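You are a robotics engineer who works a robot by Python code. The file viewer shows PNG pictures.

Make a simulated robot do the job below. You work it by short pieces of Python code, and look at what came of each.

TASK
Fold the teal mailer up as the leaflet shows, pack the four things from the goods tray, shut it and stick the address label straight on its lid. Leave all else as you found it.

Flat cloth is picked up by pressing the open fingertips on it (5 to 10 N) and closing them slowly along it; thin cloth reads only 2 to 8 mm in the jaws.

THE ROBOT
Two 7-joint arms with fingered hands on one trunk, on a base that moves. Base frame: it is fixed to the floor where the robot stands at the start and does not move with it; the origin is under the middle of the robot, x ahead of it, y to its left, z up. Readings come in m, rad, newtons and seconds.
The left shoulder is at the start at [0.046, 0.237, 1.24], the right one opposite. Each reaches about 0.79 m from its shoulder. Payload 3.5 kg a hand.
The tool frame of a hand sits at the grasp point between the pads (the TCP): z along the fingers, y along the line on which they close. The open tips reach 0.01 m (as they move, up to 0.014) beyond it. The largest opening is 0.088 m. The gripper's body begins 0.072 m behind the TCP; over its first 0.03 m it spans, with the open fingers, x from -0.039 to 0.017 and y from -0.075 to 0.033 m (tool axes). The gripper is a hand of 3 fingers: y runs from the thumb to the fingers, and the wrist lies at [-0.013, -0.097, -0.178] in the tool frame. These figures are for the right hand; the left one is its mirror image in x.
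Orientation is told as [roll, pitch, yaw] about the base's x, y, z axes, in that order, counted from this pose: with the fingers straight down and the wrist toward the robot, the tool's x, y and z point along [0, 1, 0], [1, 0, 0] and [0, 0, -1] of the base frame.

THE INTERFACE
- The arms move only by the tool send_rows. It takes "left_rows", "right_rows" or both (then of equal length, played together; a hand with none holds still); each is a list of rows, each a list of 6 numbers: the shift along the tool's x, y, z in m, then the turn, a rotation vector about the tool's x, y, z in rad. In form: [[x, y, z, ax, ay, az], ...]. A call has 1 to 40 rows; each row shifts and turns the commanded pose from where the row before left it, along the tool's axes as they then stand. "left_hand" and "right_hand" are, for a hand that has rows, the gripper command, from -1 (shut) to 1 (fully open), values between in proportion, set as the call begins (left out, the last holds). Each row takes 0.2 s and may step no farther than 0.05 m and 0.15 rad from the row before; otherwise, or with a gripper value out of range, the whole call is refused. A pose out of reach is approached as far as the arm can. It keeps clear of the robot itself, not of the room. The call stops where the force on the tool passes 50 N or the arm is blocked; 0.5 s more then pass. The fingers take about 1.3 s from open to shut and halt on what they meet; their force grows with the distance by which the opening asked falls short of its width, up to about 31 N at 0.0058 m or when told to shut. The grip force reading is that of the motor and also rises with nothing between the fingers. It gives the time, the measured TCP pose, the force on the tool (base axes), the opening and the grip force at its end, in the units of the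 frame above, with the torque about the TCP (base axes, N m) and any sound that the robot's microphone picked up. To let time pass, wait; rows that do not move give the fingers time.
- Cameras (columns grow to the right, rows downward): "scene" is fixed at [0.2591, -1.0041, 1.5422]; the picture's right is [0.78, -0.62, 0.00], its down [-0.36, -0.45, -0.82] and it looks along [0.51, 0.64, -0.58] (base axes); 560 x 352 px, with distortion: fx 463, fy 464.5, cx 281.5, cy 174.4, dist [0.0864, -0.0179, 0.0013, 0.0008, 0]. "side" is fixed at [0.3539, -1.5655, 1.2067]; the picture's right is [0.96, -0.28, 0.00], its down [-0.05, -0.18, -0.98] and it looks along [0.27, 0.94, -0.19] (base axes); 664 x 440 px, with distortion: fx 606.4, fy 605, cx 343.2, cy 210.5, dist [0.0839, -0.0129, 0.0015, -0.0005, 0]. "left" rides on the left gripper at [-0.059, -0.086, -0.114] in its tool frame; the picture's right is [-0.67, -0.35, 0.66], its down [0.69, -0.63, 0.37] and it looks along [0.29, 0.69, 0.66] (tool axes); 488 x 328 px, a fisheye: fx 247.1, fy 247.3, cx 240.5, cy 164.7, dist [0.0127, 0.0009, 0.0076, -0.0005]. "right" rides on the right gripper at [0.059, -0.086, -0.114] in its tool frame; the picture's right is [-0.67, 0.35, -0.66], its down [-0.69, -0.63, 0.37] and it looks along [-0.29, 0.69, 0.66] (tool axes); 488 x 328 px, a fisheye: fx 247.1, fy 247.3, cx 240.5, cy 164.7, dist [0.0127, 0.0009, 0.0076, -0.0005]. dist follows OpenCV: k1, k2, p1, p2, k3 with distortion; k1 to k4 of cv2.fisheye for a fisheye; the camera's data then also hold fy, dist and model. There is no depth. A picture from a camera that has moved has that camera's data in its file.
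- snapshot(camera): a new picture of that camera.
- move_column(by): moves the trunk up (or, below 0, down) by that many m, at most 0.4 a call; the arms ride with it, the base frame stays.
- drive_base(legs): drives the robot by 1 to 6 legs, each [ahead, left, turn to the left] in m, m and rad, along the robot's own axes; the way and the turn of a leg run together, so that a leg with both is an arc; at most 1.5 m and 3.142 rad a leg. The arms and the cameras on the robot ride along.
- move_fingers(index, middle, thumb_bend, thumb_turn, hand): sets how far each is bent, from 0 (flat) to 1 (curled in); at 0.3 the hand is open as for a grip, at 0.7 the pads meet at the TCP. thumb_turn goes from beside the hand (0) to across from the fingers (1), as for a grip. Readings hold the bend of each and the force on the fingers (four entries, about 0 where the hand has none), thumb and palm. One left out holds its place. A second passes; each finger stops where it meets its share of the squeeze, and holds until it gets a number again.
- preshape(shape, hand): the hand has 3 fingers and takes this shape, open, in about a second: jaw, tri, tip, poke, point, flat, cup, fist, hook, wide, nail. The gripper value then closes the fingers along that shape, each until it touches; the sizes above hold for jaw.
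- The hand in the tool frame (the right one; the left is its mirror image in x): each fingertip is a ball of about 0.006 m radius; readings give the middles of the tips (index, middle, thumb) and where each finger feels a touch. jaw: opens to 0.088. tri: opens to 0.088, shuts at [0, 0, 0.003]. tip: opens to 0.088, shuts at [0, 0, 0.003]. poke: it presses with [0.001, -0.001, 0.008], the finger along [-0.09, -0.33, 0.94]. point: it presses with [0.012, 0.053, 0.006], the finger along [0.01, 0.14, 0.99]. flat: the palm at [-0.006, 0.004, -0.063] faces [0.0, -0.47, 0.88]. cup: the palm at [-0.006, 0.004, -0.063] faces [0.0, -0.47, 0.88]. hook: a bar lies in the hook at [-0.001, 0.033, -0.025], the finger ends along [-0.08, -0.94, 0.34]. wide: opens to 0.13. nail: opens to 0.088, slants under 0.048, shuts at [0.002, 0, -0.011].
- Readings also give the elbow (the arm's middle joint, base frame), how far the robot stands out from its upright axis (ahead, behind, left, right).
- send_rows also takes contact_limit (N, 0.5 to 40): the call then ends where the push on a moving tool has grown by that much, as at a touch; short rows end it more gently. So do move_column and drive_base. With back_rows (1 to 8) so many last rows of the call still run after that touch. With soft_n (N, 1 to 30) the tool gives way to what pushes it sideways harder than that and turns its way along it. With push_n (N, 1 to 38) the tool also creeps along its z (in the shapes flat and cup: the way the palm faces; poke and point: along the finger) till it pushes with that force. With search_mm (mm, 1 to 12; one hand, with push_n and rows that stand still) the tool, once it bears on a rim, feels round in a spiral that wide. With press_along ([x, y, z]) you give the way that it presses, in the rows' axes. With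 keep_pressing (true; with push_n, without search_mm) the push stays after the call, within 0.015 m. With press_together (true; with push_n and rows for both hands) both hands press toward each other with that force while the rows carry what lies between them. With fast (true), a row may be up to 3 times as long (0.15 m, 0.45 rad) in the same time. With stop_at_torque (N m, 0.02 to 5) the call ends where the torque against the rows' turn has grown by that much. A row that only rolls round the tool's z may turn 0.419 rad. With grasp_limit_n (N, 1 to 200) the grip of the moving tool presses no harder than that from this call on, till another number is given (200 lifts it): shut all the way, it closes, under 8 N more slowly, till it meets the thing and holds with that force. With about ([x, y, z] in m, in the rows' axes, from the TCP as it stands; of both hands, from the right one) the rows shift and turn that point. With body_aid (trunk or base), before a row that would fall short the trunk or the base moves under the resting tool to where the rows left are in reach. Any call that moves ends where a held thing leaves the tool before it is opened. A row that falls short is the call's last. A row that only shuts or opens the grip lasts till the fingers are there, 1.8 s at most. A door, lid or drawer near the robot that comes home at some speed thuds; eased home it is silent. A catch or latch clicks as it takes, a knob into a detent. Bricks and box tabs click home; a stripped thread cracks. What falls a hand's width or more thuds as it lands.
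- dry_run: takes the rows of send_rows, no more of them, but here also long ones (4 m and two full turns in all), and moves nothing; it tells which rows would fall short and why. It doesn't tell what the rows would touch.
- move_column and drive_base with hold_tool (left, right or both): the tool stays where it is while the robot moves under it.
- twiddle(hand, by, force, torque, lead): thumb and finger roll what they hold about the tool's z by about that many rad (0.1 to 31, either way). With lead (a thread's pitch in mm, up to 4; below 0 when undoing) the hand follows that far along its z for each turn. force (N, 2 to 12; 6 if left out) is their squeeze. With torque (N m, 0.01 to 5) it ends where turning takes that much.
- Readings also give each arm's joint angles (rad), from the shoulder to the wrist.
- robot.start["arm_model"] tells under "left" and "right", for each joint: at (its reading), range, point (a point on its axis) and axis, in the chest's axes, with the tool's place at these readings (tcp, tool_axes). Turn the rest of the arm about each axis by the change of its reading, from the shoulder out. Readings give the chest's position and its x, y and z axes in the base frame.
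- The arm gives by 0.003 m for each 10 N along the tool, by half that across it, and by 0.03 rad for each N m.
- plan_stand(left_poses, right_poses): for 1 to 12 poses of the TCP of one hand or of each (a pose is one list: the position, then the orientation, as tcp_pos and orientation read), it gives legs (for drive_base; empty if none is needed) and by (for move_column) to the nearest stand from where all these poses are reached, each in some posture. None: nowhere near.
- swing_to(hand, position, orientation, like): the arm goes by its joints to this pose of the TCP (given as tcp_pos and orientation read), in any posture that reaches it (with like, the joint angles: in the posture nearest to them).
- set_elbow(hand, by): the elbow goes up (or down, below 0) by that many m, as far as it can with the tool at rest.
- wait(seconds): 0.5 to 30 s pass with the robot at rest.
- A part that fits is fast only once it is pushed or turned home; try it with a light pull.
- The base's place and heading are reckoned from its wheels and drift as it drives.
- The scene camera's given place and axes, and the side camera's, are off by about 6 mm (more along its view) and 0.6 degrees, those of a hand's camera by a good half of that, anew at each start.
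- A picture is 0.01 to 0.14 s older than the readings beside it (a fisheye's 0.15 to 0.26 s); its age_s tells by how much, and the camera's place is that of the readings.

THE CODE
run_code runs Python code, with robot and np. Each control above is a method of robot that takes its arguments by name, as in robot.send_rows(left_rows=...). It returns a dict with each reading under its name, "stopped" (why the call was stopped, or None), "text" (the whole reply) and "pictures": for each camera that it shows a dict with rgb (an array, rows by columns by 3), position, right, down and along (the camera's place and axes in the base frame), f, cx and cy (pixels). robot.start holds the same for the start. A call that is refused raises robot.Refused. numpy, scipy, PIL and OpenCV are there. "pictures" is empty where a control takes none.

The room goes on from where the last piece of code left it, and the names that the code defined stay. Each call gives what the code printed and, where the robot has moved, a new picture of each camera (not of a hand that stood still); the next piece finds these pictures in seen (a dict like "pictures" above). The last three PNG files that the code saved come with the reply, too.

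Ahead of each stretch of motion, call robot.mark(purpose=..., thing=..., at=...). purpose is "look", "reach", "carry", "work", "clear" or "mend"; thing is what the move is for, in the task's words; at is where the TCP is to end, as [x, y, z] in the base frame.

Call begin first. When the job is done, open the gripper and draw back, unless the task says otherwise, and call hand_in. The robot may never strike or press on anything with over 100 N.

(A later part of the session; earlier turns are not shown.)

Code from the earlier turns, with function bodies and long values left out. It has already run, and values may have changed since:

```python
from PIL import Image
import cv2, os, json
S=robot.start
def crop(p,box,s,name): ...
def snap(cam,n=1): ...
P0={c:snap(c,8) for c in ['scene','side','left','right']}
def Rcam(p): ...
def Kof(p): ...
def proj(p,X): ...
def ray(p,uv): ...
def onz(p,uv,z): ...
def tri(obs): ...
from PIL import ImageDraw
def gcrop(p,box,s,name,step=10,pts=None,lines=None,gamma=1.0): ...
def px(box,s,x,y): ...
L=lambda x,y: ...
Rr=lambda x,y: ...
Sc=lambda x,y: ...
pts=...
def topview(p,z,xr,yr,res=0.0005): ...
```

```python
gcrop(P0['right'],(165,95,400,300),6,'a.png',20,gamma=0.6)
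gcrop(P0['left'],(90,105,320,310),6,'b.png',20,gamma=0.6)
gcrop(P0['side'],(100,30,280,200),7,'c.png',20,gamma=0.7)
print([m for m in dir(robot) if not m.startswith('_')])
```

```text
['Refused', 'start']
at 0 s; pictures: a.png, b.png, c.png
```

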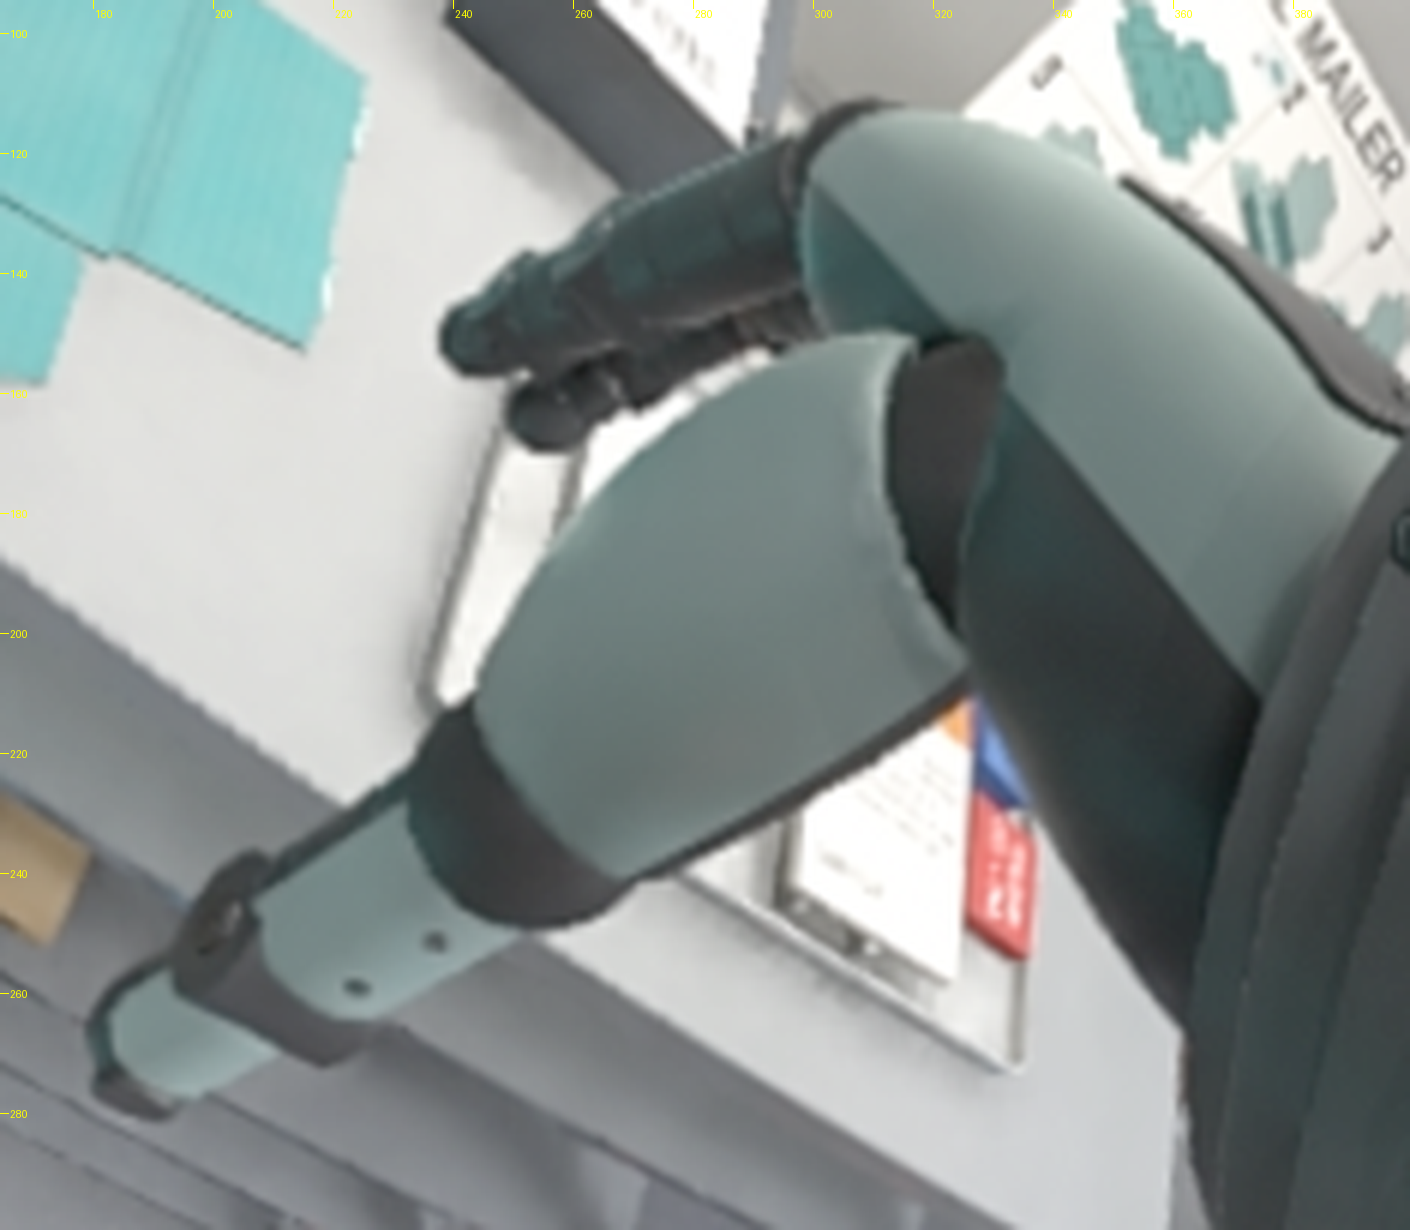

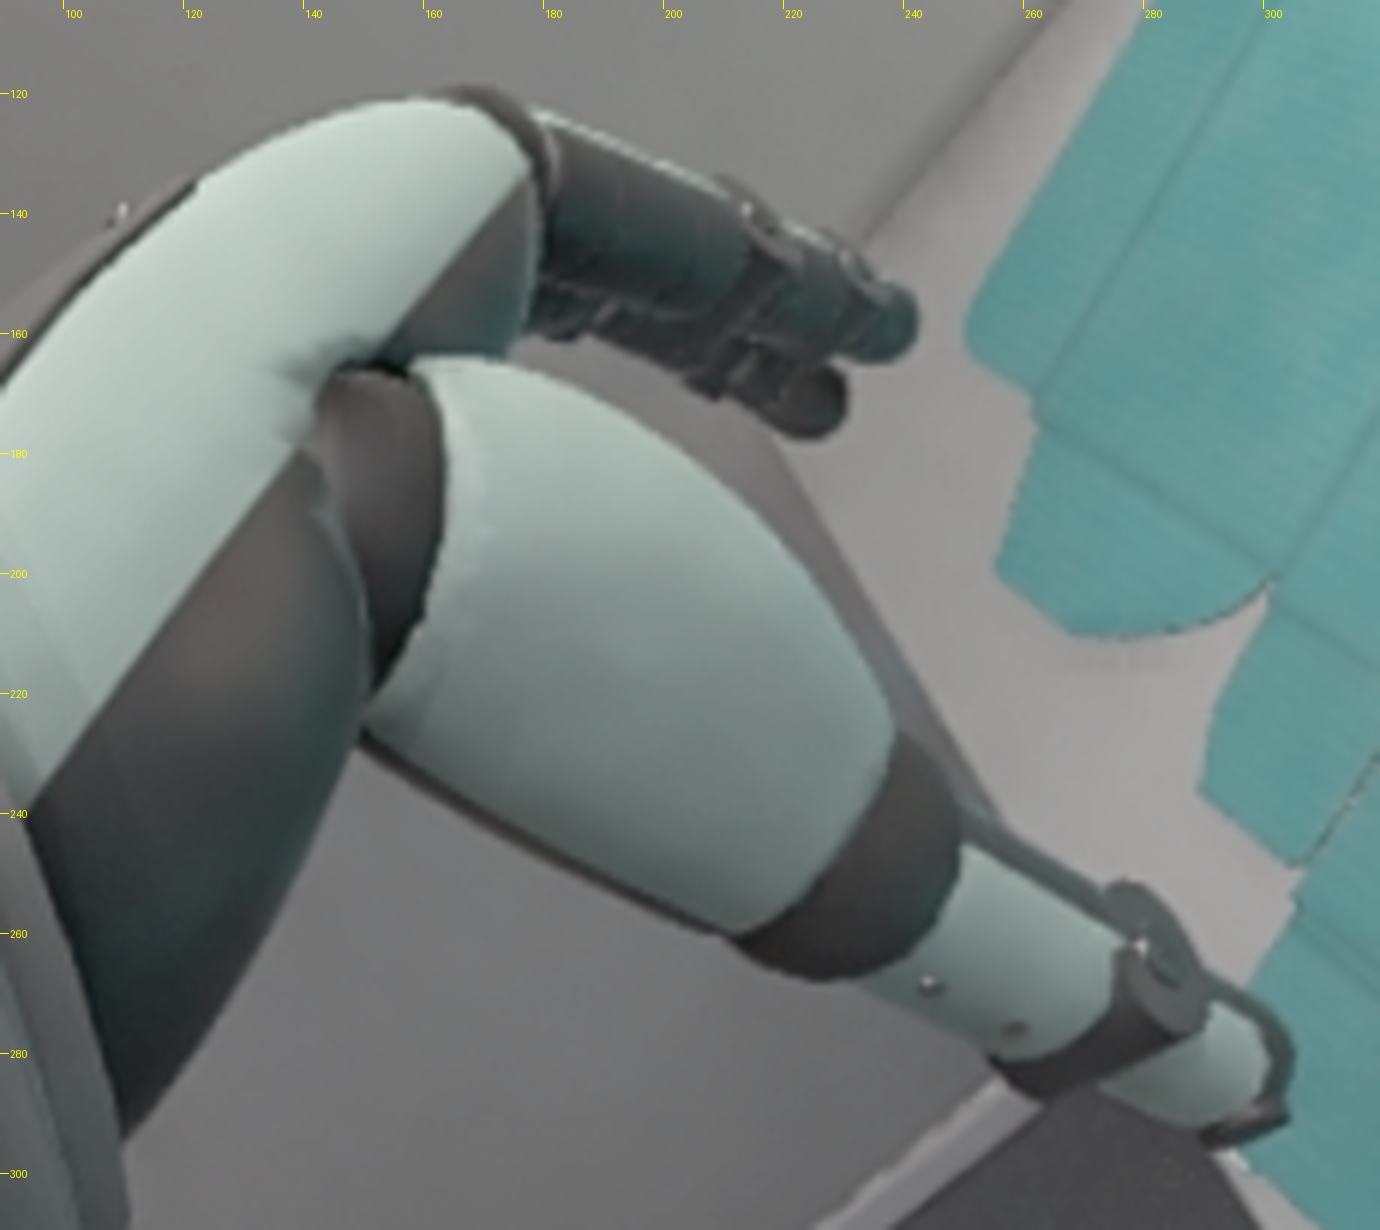

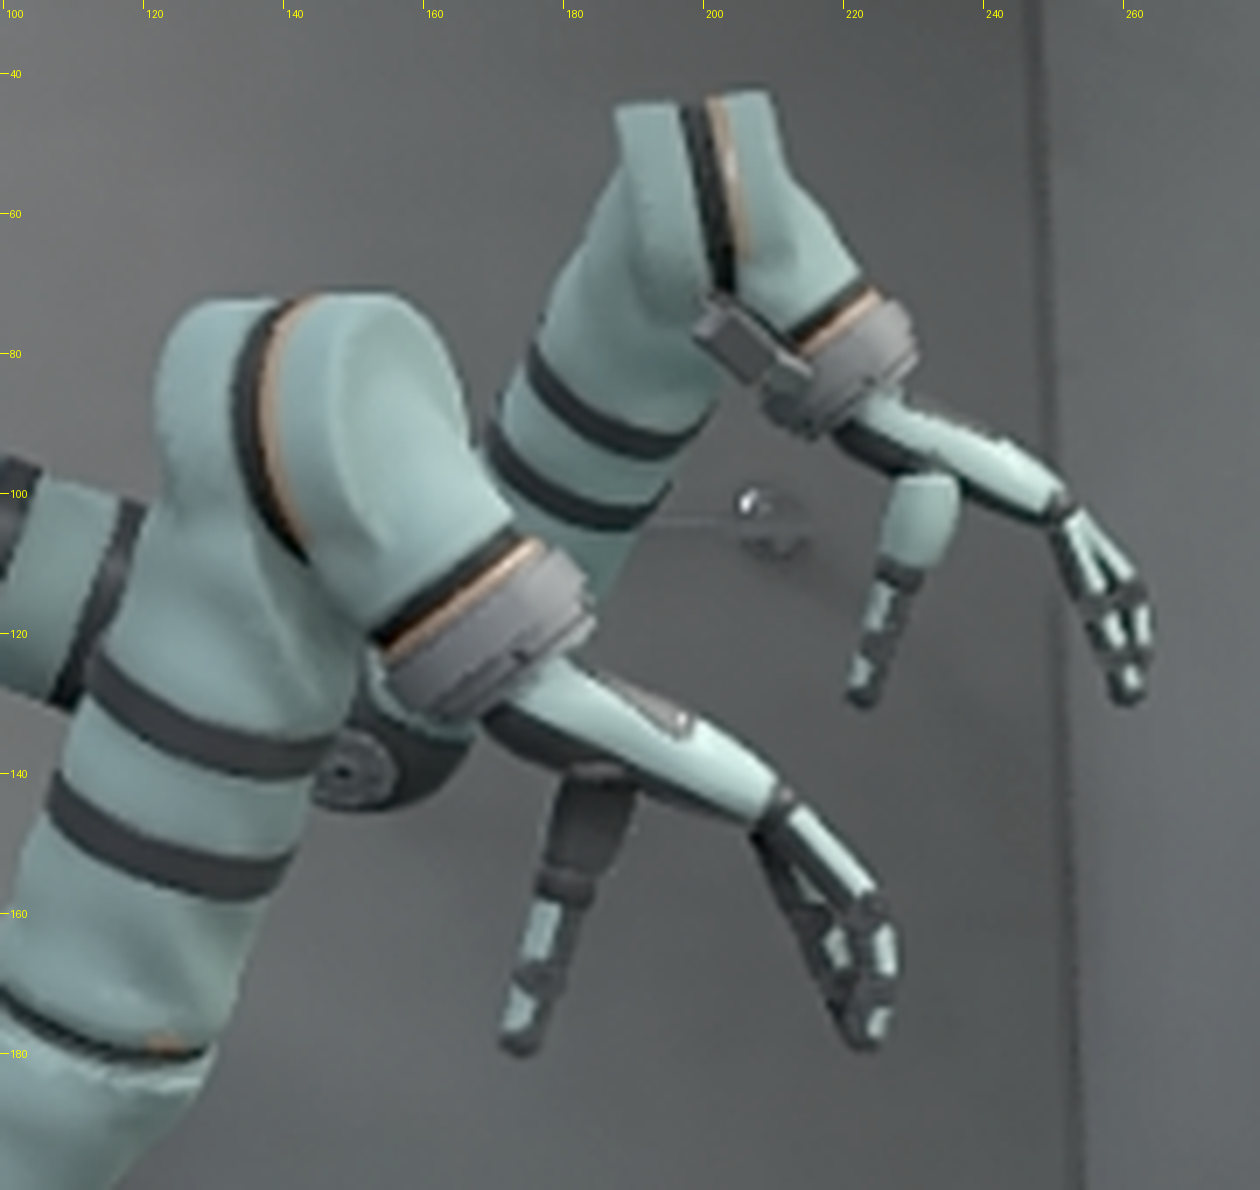

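```python
from scipy.spatial.transform import Rotation as Rot
from scipy.optimize import least_squares
R0=np.array([[0,1,0],[1,0,0],[0,0,-1.]]).T
def o2R(o): return Rot.from_euler('xyz',o).as_matrix()@R0
def R2o(R): return Rot.from_matrix(R@R0.T).as_euler('xyz')
def pose(r,h): return np.array(r[h+'_tcp_pos'],float),o2R(r[h+'_orientation'])
for h in ['left','right']:
    p,R=pose(S,h); c=P0[h]
    print(h,(R.T@(c['position']-p)).round(4),(Rcam(c)@R).round(4))
    tips=p+np.array(S[h+'_fingertips'])@R.T
    print(proj(c,tips).round(1),proj(P0['side'],tips).round(1),proj(P0['scene'],tips).round(1))
# tool-frame side view of right hand
def toolview(cam,p,R,x0=0,res=0.0003,yr=(-0.18,0.1),zr=(-0.24,0.03)):
    ys=np.arange(yr[0],yr[1],res); zs=np.arange(zr[0],zr[1],res); Z,Y=np.meshgrid(zs,ys,indexing='ij')
    Q=np.c_[np.full(Y.size,x0),Y.ravel(),Z.ravel()]@R.T+p
    uv=proj(cam,Q).astype(np.float32).reshape(Y.shape+(2,)); a=cv2.remap(cam['rgb'],uv[...,0],uv[...,1],cv2.INTER_CUBIC)
    im=Image.fromarray((255*(a/255.)**0.7).astype(np.uint8)); d=ImageDraw.Draw(im)
    for y in np.arange(np.ceil(yr[0]*50)/50,yr[1],.02):
        c=(y-yr[0])/res; d.text((c-10,2),'%.2f'%y,fill=(255,255,0))
        for z in np.arange(np.ceil(zr[0]*50)/50,zr[1],.02):
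            r=(z-zr[0])/res; d.line([(c-2,r),(c+2,r)],fill=(255,255,0)); d.line([(c,r-2),(c,r+2)],fill=(255,255,0)); d.text((2,r-5),'%.2f'%z,fill=(255,255,0))
    return im
toolview(P0['side'],*pose(S,'right')).save('a.png')
toolview(P0['side'],*pose(S,'left')).save('b.png')
gcrop(P0['side'],(0,0,330,440),3,'c.png',20,gamma=0.6)
def ony(p,uv,y):
    d=ray(p,uv); t=(y-p['position'][1])/d[:,1]; return p['position']+d*t[:,None]
print(ony(P0['side'],[(90,225),(100,400),(45,70)],0))
```

```text
left [-0.0595 -0.0856 -0.1136] [[-0.6694 -0.3485  0.6561]
 [ 0.6855 -0.63    0.3648]
 [ 0.2862  0.694   0.6606]]
[[230.3 157.8]
 [218.5 170.1]
 [284.3 280.4]] [[263.1 126.7]
 [262.6 126.6]
 [225.5 126.5]] [[111.4  56.8]
 [109.3  55.1]
 [ 67.1  65.4]]
right [ 0.0571 -0.0865 -0.1162] [[-0.6707  0.3478 -0.6552]
 [-0.6851 -0.6291  0.3675]
 [-0.2842  0.6953  0.6602]]
[[246.3 157.2]
 [257.7 168. ]
 [192.6 278.5]] [[222.9 175.2]
 [224.6 176.5]
 [175.6 176.4]] [[115.7 167. ]
 [119.9 170.2]
 [ 62.6 187.1]]
[[0.17260328 0.         0.89622856]
 [0.1680206  0.         0.44292832]
 [0.10816148 0.         1.25912859]]
at 0 s; pictures: a.png, b.png, c.png
```

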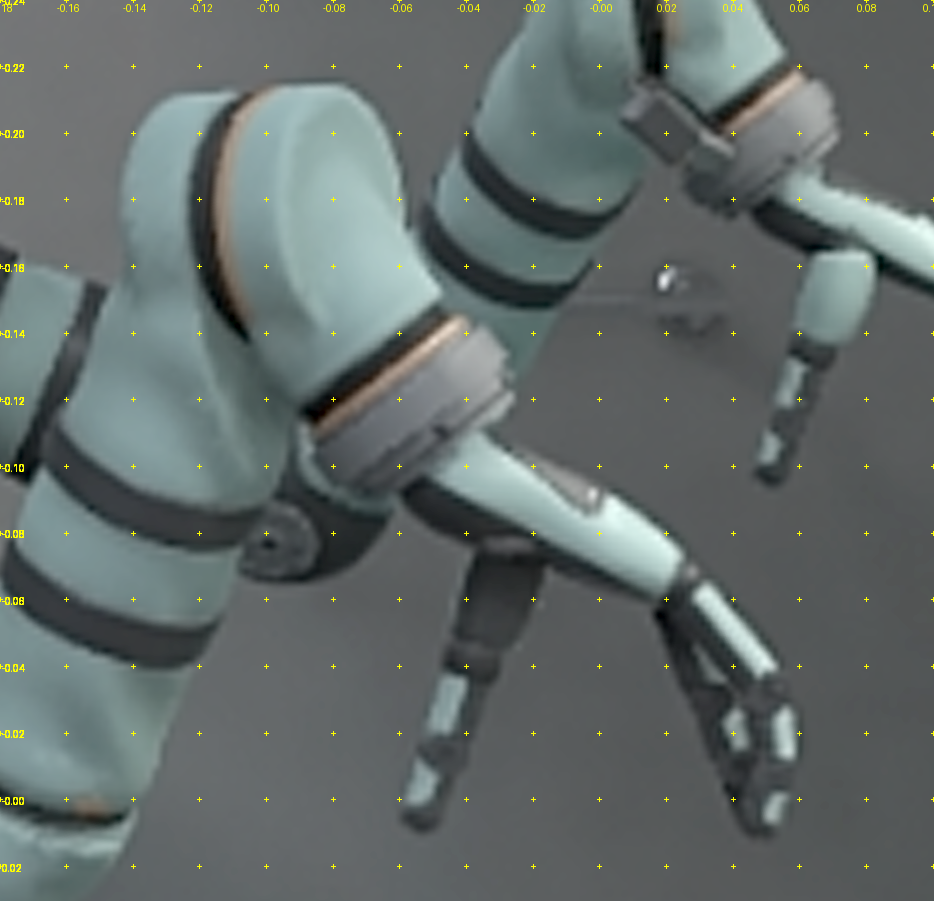

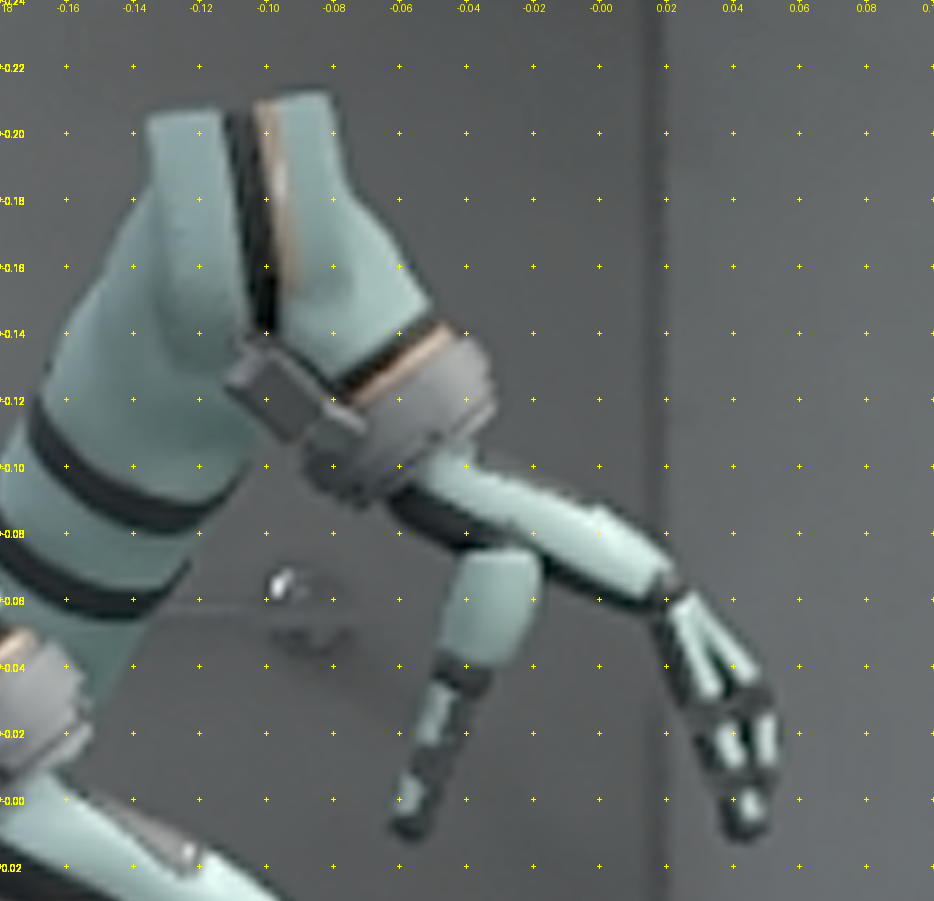

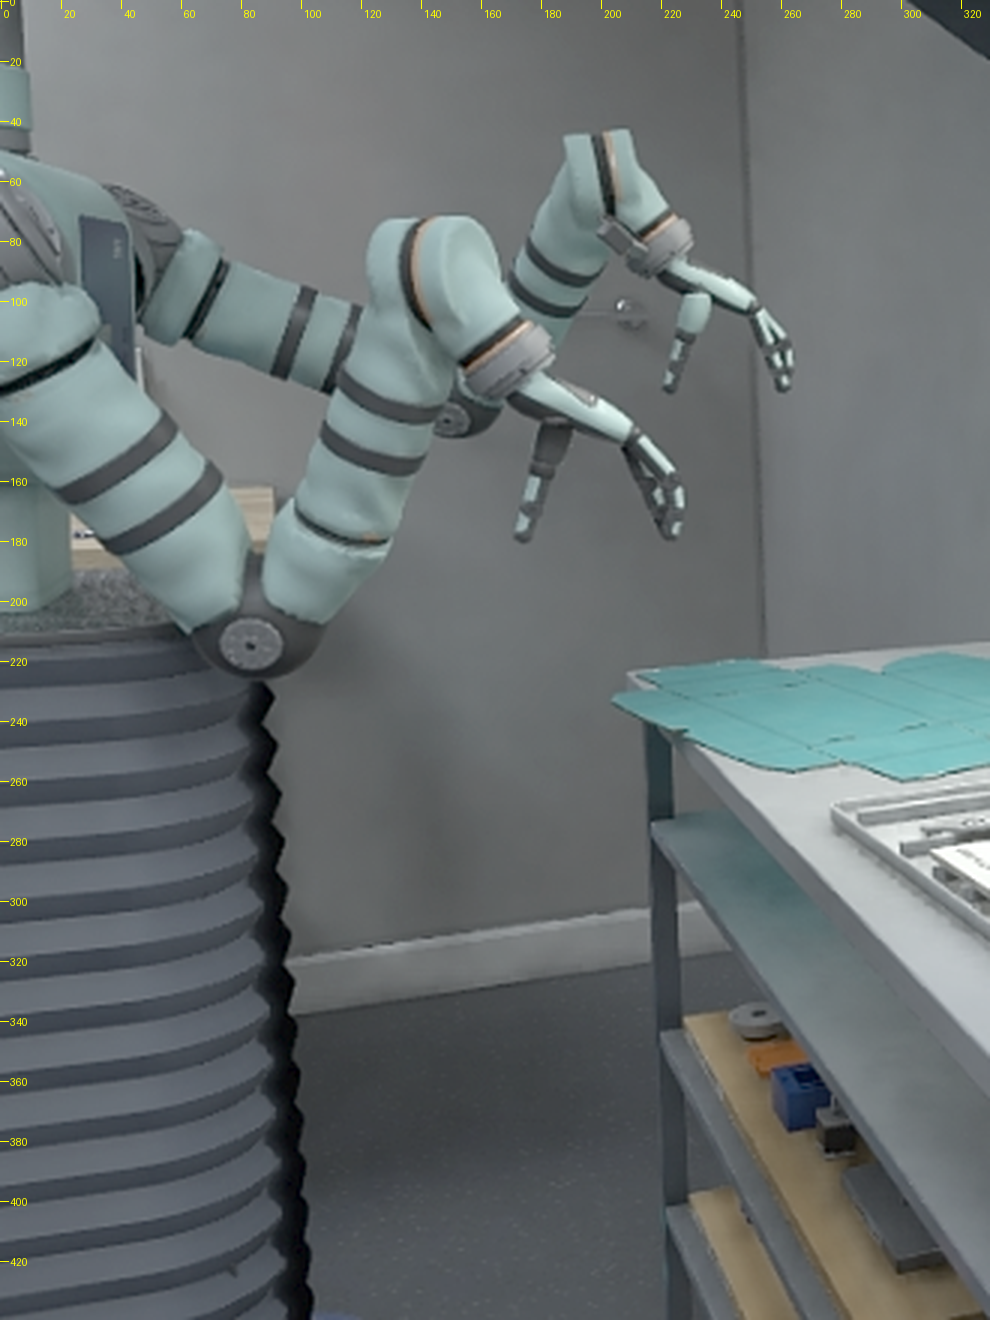

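```python
AM=S['arm_model']
def rodr(a,t):
    K=np.array([[0,-a[2],a[1]],[a[2],0,-a[0]],[-a[1],a[0],0]]); return np.eye(3)+np.sin(t)*K+(1-np.cos(t))*K@K
ARM={h:dict(at=np.array(AM[h]['at']),rng=np.array(AM[h]['range']),pt=np.array(AM[h]['point']),ax=np.array([np.array(a)/np.linalg.norm(a) for a in AM[h]['axis']]),tcp=np.array(AM[h]['tcp']),R=Rot.from_matrix(np.array(AM[h]['tool_axes']).T).as_matrix()) for h in AM}
def fk(h,q,chest):
    A=ARM[h]; R=chest[1].copy(); t=chest[0].copy(); pts=[];axs=[]
    for i in range(7):
        pts.append(R@A['pt'][i]+t); axs.append(R@A['ax'][i])
        Ri=rodr(A['ax'][i],q[i]-A['at'][i]); t=t+R@(A['pt'][i]-Ri@A['pt'][i]); R=R@Ri
    return R@A['tcp']+t,R@A['R'],np.array(pts),np.array(axs)
def chest_of(r): return np.array(r['chest position'],float),Rot.from_matrix(np.array(r['chest axes']).T).as_matrix()
def ik(h,p,R,chest,q0,it=60,pull=0.0):
    q=np.array(q0,float); lo,hi=ARM[h]['rng'].T
    for k in range(it):
        pp,RR,pts,axs=fk(h,q,chest)
        e=np.r_[p-pp,0.3*Rot.from_matrix(R@RR.T).as_rotvec()]
        if np.linalg.norm(e)<2e-4 and (pull==0 or k>15): break
        J=np.vstack([np.cross(axs,pp-pts).T,0.3*axs.T]); 
        free=np.ones(7)
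        for rep in range(2):
            Jf=J*free; Ji=Jf.T@np.linalg.inv(Jf@Jf.T+1e-4*np.eye(6)); dq=Ji@e
            if pull: dq+=free*((np.eye(7)-Ji@Jf)@(-pull*((q-(lo+hi)/2)/((hi-lo)/2))**5))
            bad=((q+dq<lo)&(q<=lo+1e-6))|((q+dq>hi)&(q>=hi-1e-6))
            if not bad.any(): break
            free[bad]=0
        m=np.abs(dq).max(); dq*=min(1,0.35/(m+1e-9)); q=np.clip(q+dq,lo,hi)
    return q,np.linalg.norm(e)
def margin(h,q):
    lo,hi=ARM[h]['rng'].T; return np.minimum(q-lo,hi-q).min()
def Rz(a): return Rot.from_euler('z',a,degrees=True).as_matrix()
def Ry(a): return Rot.from_euler('y',a,degrees=True).as_matrix()
def Rx(a): return Rot.from_euler('x',a,degrees=True).as_matrix()
BOX=dict(c=np.array([0.606,-0.0135,0.851]),yaw=19.3)
def B(u,v,w): return BOX['c']+Rz(BOX['yaw'])@np.array([u,v,w])
def toB(X): return (np.array(X)-BOX['c'])@Rz(BOX['yaw'])
def HB(yaw=0,pitch=0,roll=0): return Rz(BOX['yaw']+yaw)@Ry(pitch)@Rx(roll)@R0   # pitch<0: fingers point forward
ch0=chest_of(S)
def chest_at(x,y,hd,dz): return Rz(hd)@ch0[0]+np.array([x,y,dz]),Rz(hd)@ch0[1]
THL=np.array([0,-0.05,0.001]); IXL=np.array([-0.012,0.053,0.0]); 
def key(h):
    s=1 if h=='left' else -1; IX=IXL*np.array([s,1,1])
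    K={'front0':(B(-0.118,0.07*s,-0.015),HB(0,-60),IX),'front1':(B(-0.045,0.07*s,0.05),HB(0,-30),IX),
    'hold':(B(0,0.04*s,0.005),HB(-40*s,0),np.zeros(3)),
    'lidscoop':(B(0.21,0.165*s,0.005),HB(-90*s,-45),THL),'lidup':(B(0.04,0.11*s,0.13),HB(-90*s,-45),THL),
    'ear':(B(0.08,0.15*s,0.03),HB(-90*s,-45),IX),
    'scoop':(B(0,0.245*s,0.005),HB(-90*s,-45),THL),'roll':(B(0,0.1*s,0.12),HB(-90*s,-20),THL),'pinch':(B(0,0.1*s,0.03),HB(-90*s,0),np.zeros(3)),
    'down':(B(0,0,0.03),HB(0,0),np.zeros(3))}
    if h=='right':
        K['blue']=(np.array([0.755,-0.63,0.87]),Rz(8)@R0,np.zeros(3)); K['red']=(np.array([0.69,-0.64,0.87]),Rz(8)@R0,np.zeros(3))
    return K
for st in [(0.0,0,0,0),(0.10,-0.08,8,0),(0.14,-0.15,12,0),(0.14,-0.15,12,0.06),(0.14,-0.15,12,-0.06),(0.16,-0.10,8,0)]:
    ch=chest_at(*st); print(st)
    for h in ['left','right']:
        out=[]
        for k,(X,R,tip) in key(h).items():
            q,e=ik(h,X-R@tip,R,ch,ARM[h]['at'],pull=0.15)
            out.append('%s:%s'%(k,('m%.2f/el%.2f'%(margin(h,q),q[3])) if e<1e-3 else 'X%.3f'%e))
        print('  ',h,' '.join(out))
```

```text
(0.0, 0, 0, 0)
   left front0:m0.29/el0.84 front1:m0.55/el1.56 hold:m0.64/el1.09 lidscoop:X0.161 lidup:m0.72/el0.96 ear:X0.057 scoop:m0.50/el0.99 roll:m0.76/el1.17 pinch:m0.73/el1.00 down:m0.39/el0.76
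   right front0:m0.56/el1.19 front1:m0.68/el1.67 hold:m0.51/el0.55 lidscoop:X0.301 lidup:X0.157 ear:X0.267 scoop:X0.236 roll:X0.063 pinch:X0.079 down:m0.50/el1.04 blue:X0.163 red:X0.134
(0.1, -0.08, 8, 0)
   left front0:m0.45/el1.30 front1:m0.57/el1.94 hold:m0.76/el1.57 lidscoop:X0.109 lidup:m0.67/el1.34 ear:X0.027 scoop:m0.40/el1.18 roll:m0.84/el1.57 pinch:m0.84/el1.44 down:m0.53/el1.44
   right front0:m0.24/el1.47 front1:m0.49/el2.02 hold:m0.59/el1.41 lidscoop:X0.189 lidup:X0.001 ear:X0.164 scoop:X0.091 roll:m0.55/el1.09 pinch:m0.55/el0.95 down:m0.49/el1.53 blue:X0.038 red:m0.49/el0.52
(0.14, -0.15, 12, 0)
   left front0:m0.46/el1.48 front1:m0.40/el2.11 hold:m0.80/el1.71 lidscoop:X0.113 lidup:m0.55/el1.35 ear:X0.036 scoop:m0.29/el1.06 roll:m0.88/el1.63 pinch:m0.92/el1.52 down:m0.65/el1.67
   right front0:m0.06/el1.45 front1:m0.48/el2.04 hold:m0.57/el1.51 lidscoop:X0.152 lidup:m0.47/el0.93 ear:X0.106 scoop:X0.003 roll:m0.50/el1.33 pinch:m0.53/el1.20 down:m0.41/el1.53 blue:m0.92/el0.95 red:m0.94/el1.28
(0.14, -0.15, 12, 0.06)
   left front0:m0.23/el1.12 front1:m0.60/el1.91 hold:m0.84/el1.55 lidscoop:X0.140 lidup:m0.52/el1.20 ear:X0.076 scoop:m0.30/el0.73 roll:m0.89/el1.53 pinch:m0.88/el1.37 down:m0.64/el1.52
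   right front0:m0.07/el1.09 front1:m0.55/el1.84 hold:m0.56/el1.34 lidscoop:X0.169 lidup:m0.47/el0.70 ear:X0.119 scoop:X0.049 roll:m0.48/el1.21 pinch:m0.51/el1.02 down:m0.41/el1.38 blue:m0.67/el0.70 red:m0.95/el1.10
(0.14, -0.15, 12, -0.06)
   left front0:m0.64/el1.77 front1:m0.23/el2.28 hold:m0.68/el1.83 lidscoop:X0.082 lidup:m0.57/el1.45 ear:X0.008 scoop:m0.28/el1.27 roll:m0.82/el1.69 pinch:m0.89/el1.62 down:m0.66/el1.77
   right front0:m0.05/el1.73 front1:m0.31/el2.20 hold:m0.56/el1.63 lidscoop:X0.136 lidup:m0.48/el1.06 ear:X0.084 scoop:m0.41/el0.75 roll:m0.52/el1.39 pinch:m0.58/el1.32 down:m0.39/el1.63 blue:m1.03/el1.10 red:m0.94/el1.40
(0.16, -0.1, 8, 0)
   left front0:m0.42/el1.43 front1:m0.40/el2.12 hold:m0.68/el1.84 lidscoop:X0.062 lidup:m0.65/el1.61 ear:m0.39/el0.55 scoop:m0.34/el1.39 roll:m0.68/el1.83 pinch:m0.79/el1.72 down:m0.61/el1.73
   right front0:m0.17/el1.53 front1:m0.38/el2.13 hold:m0.58/el1.63 lidscoop:X0.151 lidup:m0.50/el1.03 ear:X0.111 scoop:X0.002 roll:m0.55/el1.43 pinch:m0.56/el1.31 down:m0.44/el1.69 blue:m0.70/el0.74 red:m0.99/el1.12
at 0 s; pictures: none, as the robot has not moved
```

```python
def PO(X,R,tip=np.zeros(3)): return list(np.round(X-R@np.array(tip),4))+list(np.round(R2o(R),4))
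IXC=np.array([0,0.006,0.003])
def key2(h):
    s=1 if h=='left' else -1
    K={'hold':(B(0,0.03*s,0.008),HB(-40*s,0),np.zeros(3)),
    'ear':(B(0.08,0.15*s,0.03),HB(-70*s,-10),IXC),
    'scoop':(B(-0.065,0.23*s,0.005),HB(-40*s,-45),THL),'pinch':(B(0,0.1*s,0.03),HB(-90*s,0),np.zeros(3))}
    if h=='left':
        K['front0']=(B(-0.118,0.08,-0.025),HB(-40,-45),THL); K['hook']=(B(0.26,0.125,0.006),HB(0,0),IXC); K['hook1']=(B(0,0.125,0.16),HB(0,-20),IXC)
    return K
Lp=[PO(*v) for v in key2('left').values()]; Rp=[PO(*v) for v in key2('right').values()]
r=robot.plan_stand(left_poses=Lp,right_poses=Rp); print(r['text'] if isinstance(r,dict) else r)
for k,v in key2('left').items(): print(k,robot.plan_stand(left_poses=[PO(*v)])['text'])
for k,v in key2('right').items(): print(k,robot.plan_stand(right_poses=[PO(*v)])['text'])
for st in [(0.12,-0.08,8,-0.06),(0.12,-0.08,8,-0.12),(0.15,-0.08,8,-0.06),(0.15,-0.08,8,-0.12),(0.16,-0.10,12,-0.10),(0.17,-0.06,12,-0.10)]:
    ch=chest_at(*st); print(st)
    for h in ['left','right']:
        out=[]
        for k,(X,R,tip) in key2(h).items():
            q,e=ik(h,X-R@tip,R,ch,ARM[h]['at'],pull=0.15)
            out.append('%s:%s'%(k,('m%.2f/el%.2f'%(margin(h,q),q[3])) if e<1e-3 else 'X%.3f'%e))
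        print('  ',h,' '.join(out))
```

```text
legs: [[0.225, -0.075, 0.0], [0.0, 0.0, 0.262]]
by: 0.0
hold legs: [[0.075, 0.0, 0.0]]
by: 0.0
ear legs: []
by: -0.2
scoop legs: []
by: 0.0
pinch legs: [[0.075, 0.0, 0.0]]
by: 0.0
front0 legs: []
by: 0.0
hook legs: [[0.15, 0.0, 0.0]]
by: -0.2
hook1 legs: []
by: 0.0
hold legs: [[0.075, 0.0, 0.0]]
by: -0.1
ear legs: [[0.225, 0.0, 0.0]]
by: -0.1
scoop legs: []
by: -0.2
pinch legs: [[0.15, 0.0, 0.0]]
by: -0.1
(0.12, -0.08, 8, -0.06)
   left hold:m0.75/el1.76 ear:m0.98/el1.53 scoop:m0.32/el2.20 pinch:m0.86/el1.65 front0:m0.37/el2.14 hook:X0.002 hook1:m0.25/el2.26
   right hold:m0.59/el1.63 ear:m0.62/el0.80 scoop:m0.63/el1.68 pinch:m0.61/el1.22
(0.12, -0.08, 8, -0.12)
   left hold:m0.67/el1.84 ear:m0.90/el1.61 scoop:m0.16/el2.35 pinch:m0.80/el1.71 front0:m0.20/el2.31 hook:m0.52/el0.56 hook1:m0.21/el2.30
   right hold:m0.59/el1.71 ear:m0.62/el0.93 scoop:m0.60/el1.82 pinch:m0.55/el1.30
(0.15, -0.08, 8, -0.06)
   left hold:m0.63/el1.88 ear:m0.84/el1.67 scoop:m0.25/el2.26 pinch:m0.73/el1.79 front0:m0.30/el2.21 hook:m0.73/el0.79 hook1:m0.14/el2.37
   right hold:m0.59/el1.75 ear:m0.61/el1.06 scoop:m0.62/el1.80 pinch:m0.63/el1.40
(0.15, -0.08, 8, -0.12)
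   left hold:m0.55/el1.96 ear:m0.76/el1.75 scoop:m0.09/el2.42 pinch:m0.66/el1.85 front0:m0.12/el2.39 hook:m0.77/el0.92 hook1:m0.10/el2.41
   right hold:m0.59/el1.83 ear:m0.63/el1.16 scoop:m0.58/el1.94 pinch:m0.59/el1.47
(0.16, -0.1, 12, -0.1)
   left hold:m0.58/el1.93 ear:m0.84/el1.67 scoop:m0.18/el2.33 pinch:m0.71/el1.80 front0:m0.18/el2.33 hook:m0.72/el0.81 hook1:m0.10/el2.41
   right hold:m0.60/el1.88 ear:m0.66/el1.29 scoop:m0.51/el2.00 pinch:m0.60/el1.56
(0.17, -0.06, 12, -0.1)
   left hold:m0.58/el1.93 ear:m0.75/el1.77 scoop:m0.11/el2.41 pinch:m0.66/el1.85 front0:m0.19/el2.32 hook:m0.68/el0.92 hook1:m0.12/el2.40
   right hold:m0.52/el1.99 ear:m0.69/el1.37 scoop:m0.52/el1.99 pinch:m0.62/el1.66
at 0 s; pictures: scene, side
```

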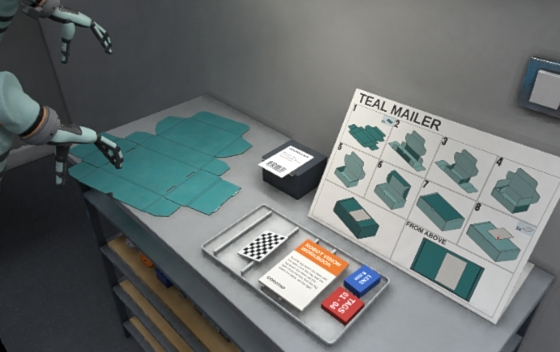

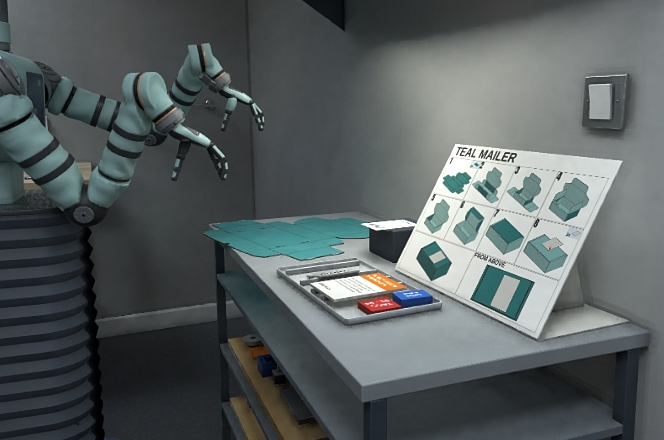

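```python
LOG=[]; CUR={'r':S}
def keep(r):
    CUR['r']=r; LOG.append({k:v for k,v in r.items() if k!='pictures'}); return r
robot.mark(purpose='reach',thing='teal mailer',at=[0.60,-0.25,0.98])
r=keep(robot.drive_base(legs=[[0.146,-0.088,0.14]])); print(r['text'])
r=keep(robot.move_column(by=-0.06)); print(r['text'])
P1={c:snap(c,6) for c in ['scene','side','left','right']}; S1=r
```

```text
t: 2.1
left_tcp_pos: [0.6919, 0.0897, 1.1253]
left_orientation: [0.001, 0.001, 0.14]
left_force: [0.5, 0.7, -0.2]
left_ft_torque: [0.01, 0.0, 0.0]
left_opening: 0.0878
left_grip_force: 0.0
left_shape: jaw
left_bend: [0.3, 0.3, 0.3, 0.97]
left_finger forces: [0.0, 0.0, 0.1, 0.0, 0.0, 0.0]
left_fingertips: [[-0.0046, 0.0496, 0.0025], [0.0095, 0.0503, 0.003], [0.0003, -0.0495, 0.0013]]
left_joint angles: [1.108, 0.326, -0.363, 1.66, 1.34, -2.452, 1.632]
left_elbow: [0.4349, 0.2354, 1.1178]
right_tcp_pos: [0.6018, -0.2503, 1.0406]
right_orientation: [0.0, 0.002, 0.142]
right_force: [-0.9, 0.3, -0.1]
right_ft_torque: [-0.04, -0.04, 0.0]
right_opening: 0.0874
right_grip_force: 0.1
right_shape: jaw
right_bend: [0.3, 0.3, 0.3, 0.97]
right_finger forces: [0.0, 0.0, 0.1, 0.0, 0.0, 0.0]
right_fingertips: [[0.005, 0.0483, 0.002], [-0.0085, 0.0506, 0.0032], [-0.0007, -0.05, 0.0006]]
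right_joint angles: [0.553, -0.225, 0.33, 2.339, 1.059, -2.873, 0.962]
right_elbow: [0.3574, -0.2137, 0.9797]
trunk travel left (down, up): [-0.307, 0.147]
robot x, y, heading: [0.1565, -0.0789, 0.139]
stands out: [0.623, 0.252, 0.334, 0.312]
chest position: [0.1433, -0.0776, 1.2312]
chest axes: [[0.988, 0.1411, -0.0623], [-0.1413, 0.99, 0.0003], [0.0618, 0.0085, 0.9981]]
t: 3.4
left_tcp_pos: [0.6899, 0.0898, 1.0668]
left_orientation: [0.001, -0.001, 0.14]
left_force: [-0.6, -0.3, 0.0]
left_ft_torque: [-0.01, -0.02, 0.03]
left_opening: 0.0878
left_grip_force: 0.1
left_shape: jaw
left_bend: [0.3, 0.3, 0.3, 0.97]
left_finger forces: [0.0, 0.0, 0.0, 0.1, 0.1, 0.1]
left_fingertips: [[-0.0046, 0.0496, 0.0025], [0.0095, 0.0503, 0.003], [0.0003, -0.0495, 0.0013]]
left_joint angles: [1.307, 0.644, -0.695, 1.754, 1.552, -2.204, 1.801]
left_elbow: [0.4471, 0.3038, 1.1201]
right_tcp_pos: [0.6065, -0.2497, 0.957]
right_orientation: [0.0, 0.055, 0.141]
right_force: [0.7, 0.5, -0.2]
right_ft_torque: [-0.06, -0.01, 0.01]
right_opening: 0.0874
right_grip_force: 0.0
right_shape: jaw
right_bend: [0.3, 0.3, 0.3, 0.97]
right_finger forces: [0.0, 0.0, 0.0, 0.0, 0.1, 0.0]
right_fingertips: [[0.005, 0.0483, 0.002], [-0.0085, 0.0506, 0.0032], [-0.0007, -0.05, 0.0006]]
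right_joint angles: [0.565, -0.244, 0.344, 2.346, 1.04, -2.873, 0.939]
right_elbow: [0.3639, -0.2095, 0.913]
trunk travel left (down, up): [-0.247, 0.207]
robot x, y, heading: [0.1564, -0.0788, 0.139]
stands out: [0.621, 0.252, 0.404, 0.312]
chest position: [0.1586, -0.0756, 1.171]
chest axes: [[0.9831, 0.1403, -0.1178], [-0.1413, 0.99, -0.0007], [0.1165, 0.0173, 0.993]]
at 3 s; pictures: scene, right, left, side
```

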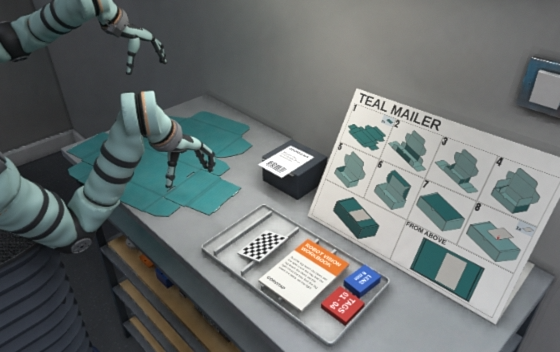

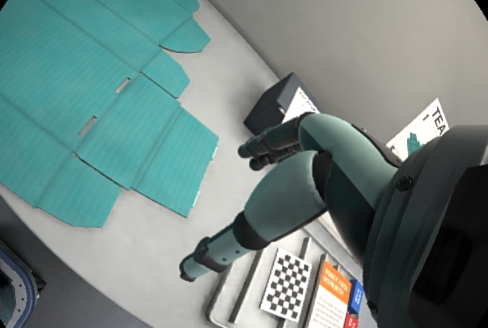

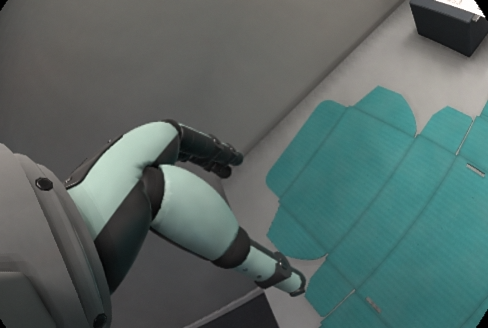

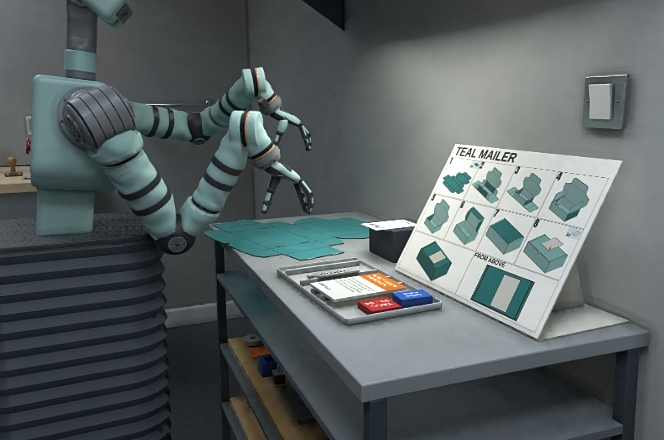

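```python
gcrop(P1['right'],(0,0,240,240),5.5,'a.png',20)
gcrop(P1['left'],(250,70,488,328),5.2,'b.png',20)
gcrop(P1['scene'],(100,30,250,225),7,'c.png',20,gamma=0.8)
for h in ['left','right']:
    p,R=pose(S1,h); c=P1[h]
    print(h,(R.T@(c['position']-p)).round(4),(Rcam(c)@R).round(4))
    pp,RR,_,_=fk(h,S1[h+'_joint angles'],chest_of(S1)); print(pp-p)
```

```text
left [-0.0589 -0.0854 -0.1143] [[-0.671  -0.3483  0.6545]
 [ 0.6836 -0.6324  0.3645]
 [ 0.287   0.692   0.6625]]
[-0.00321073 -0.00151618  0.0030893 ]
right [ 0.0592 -0.0872 -0.1148] [[-0.67    0.3465 -0.6564]
 [-0.6851 -0.6289  0.3676]
 [-0.2855  0.6962  0.6587]]
[-0.00386366 -0.00073182  0.00309959]
at 3 s; pictures: a.png, b.png, c.png
```

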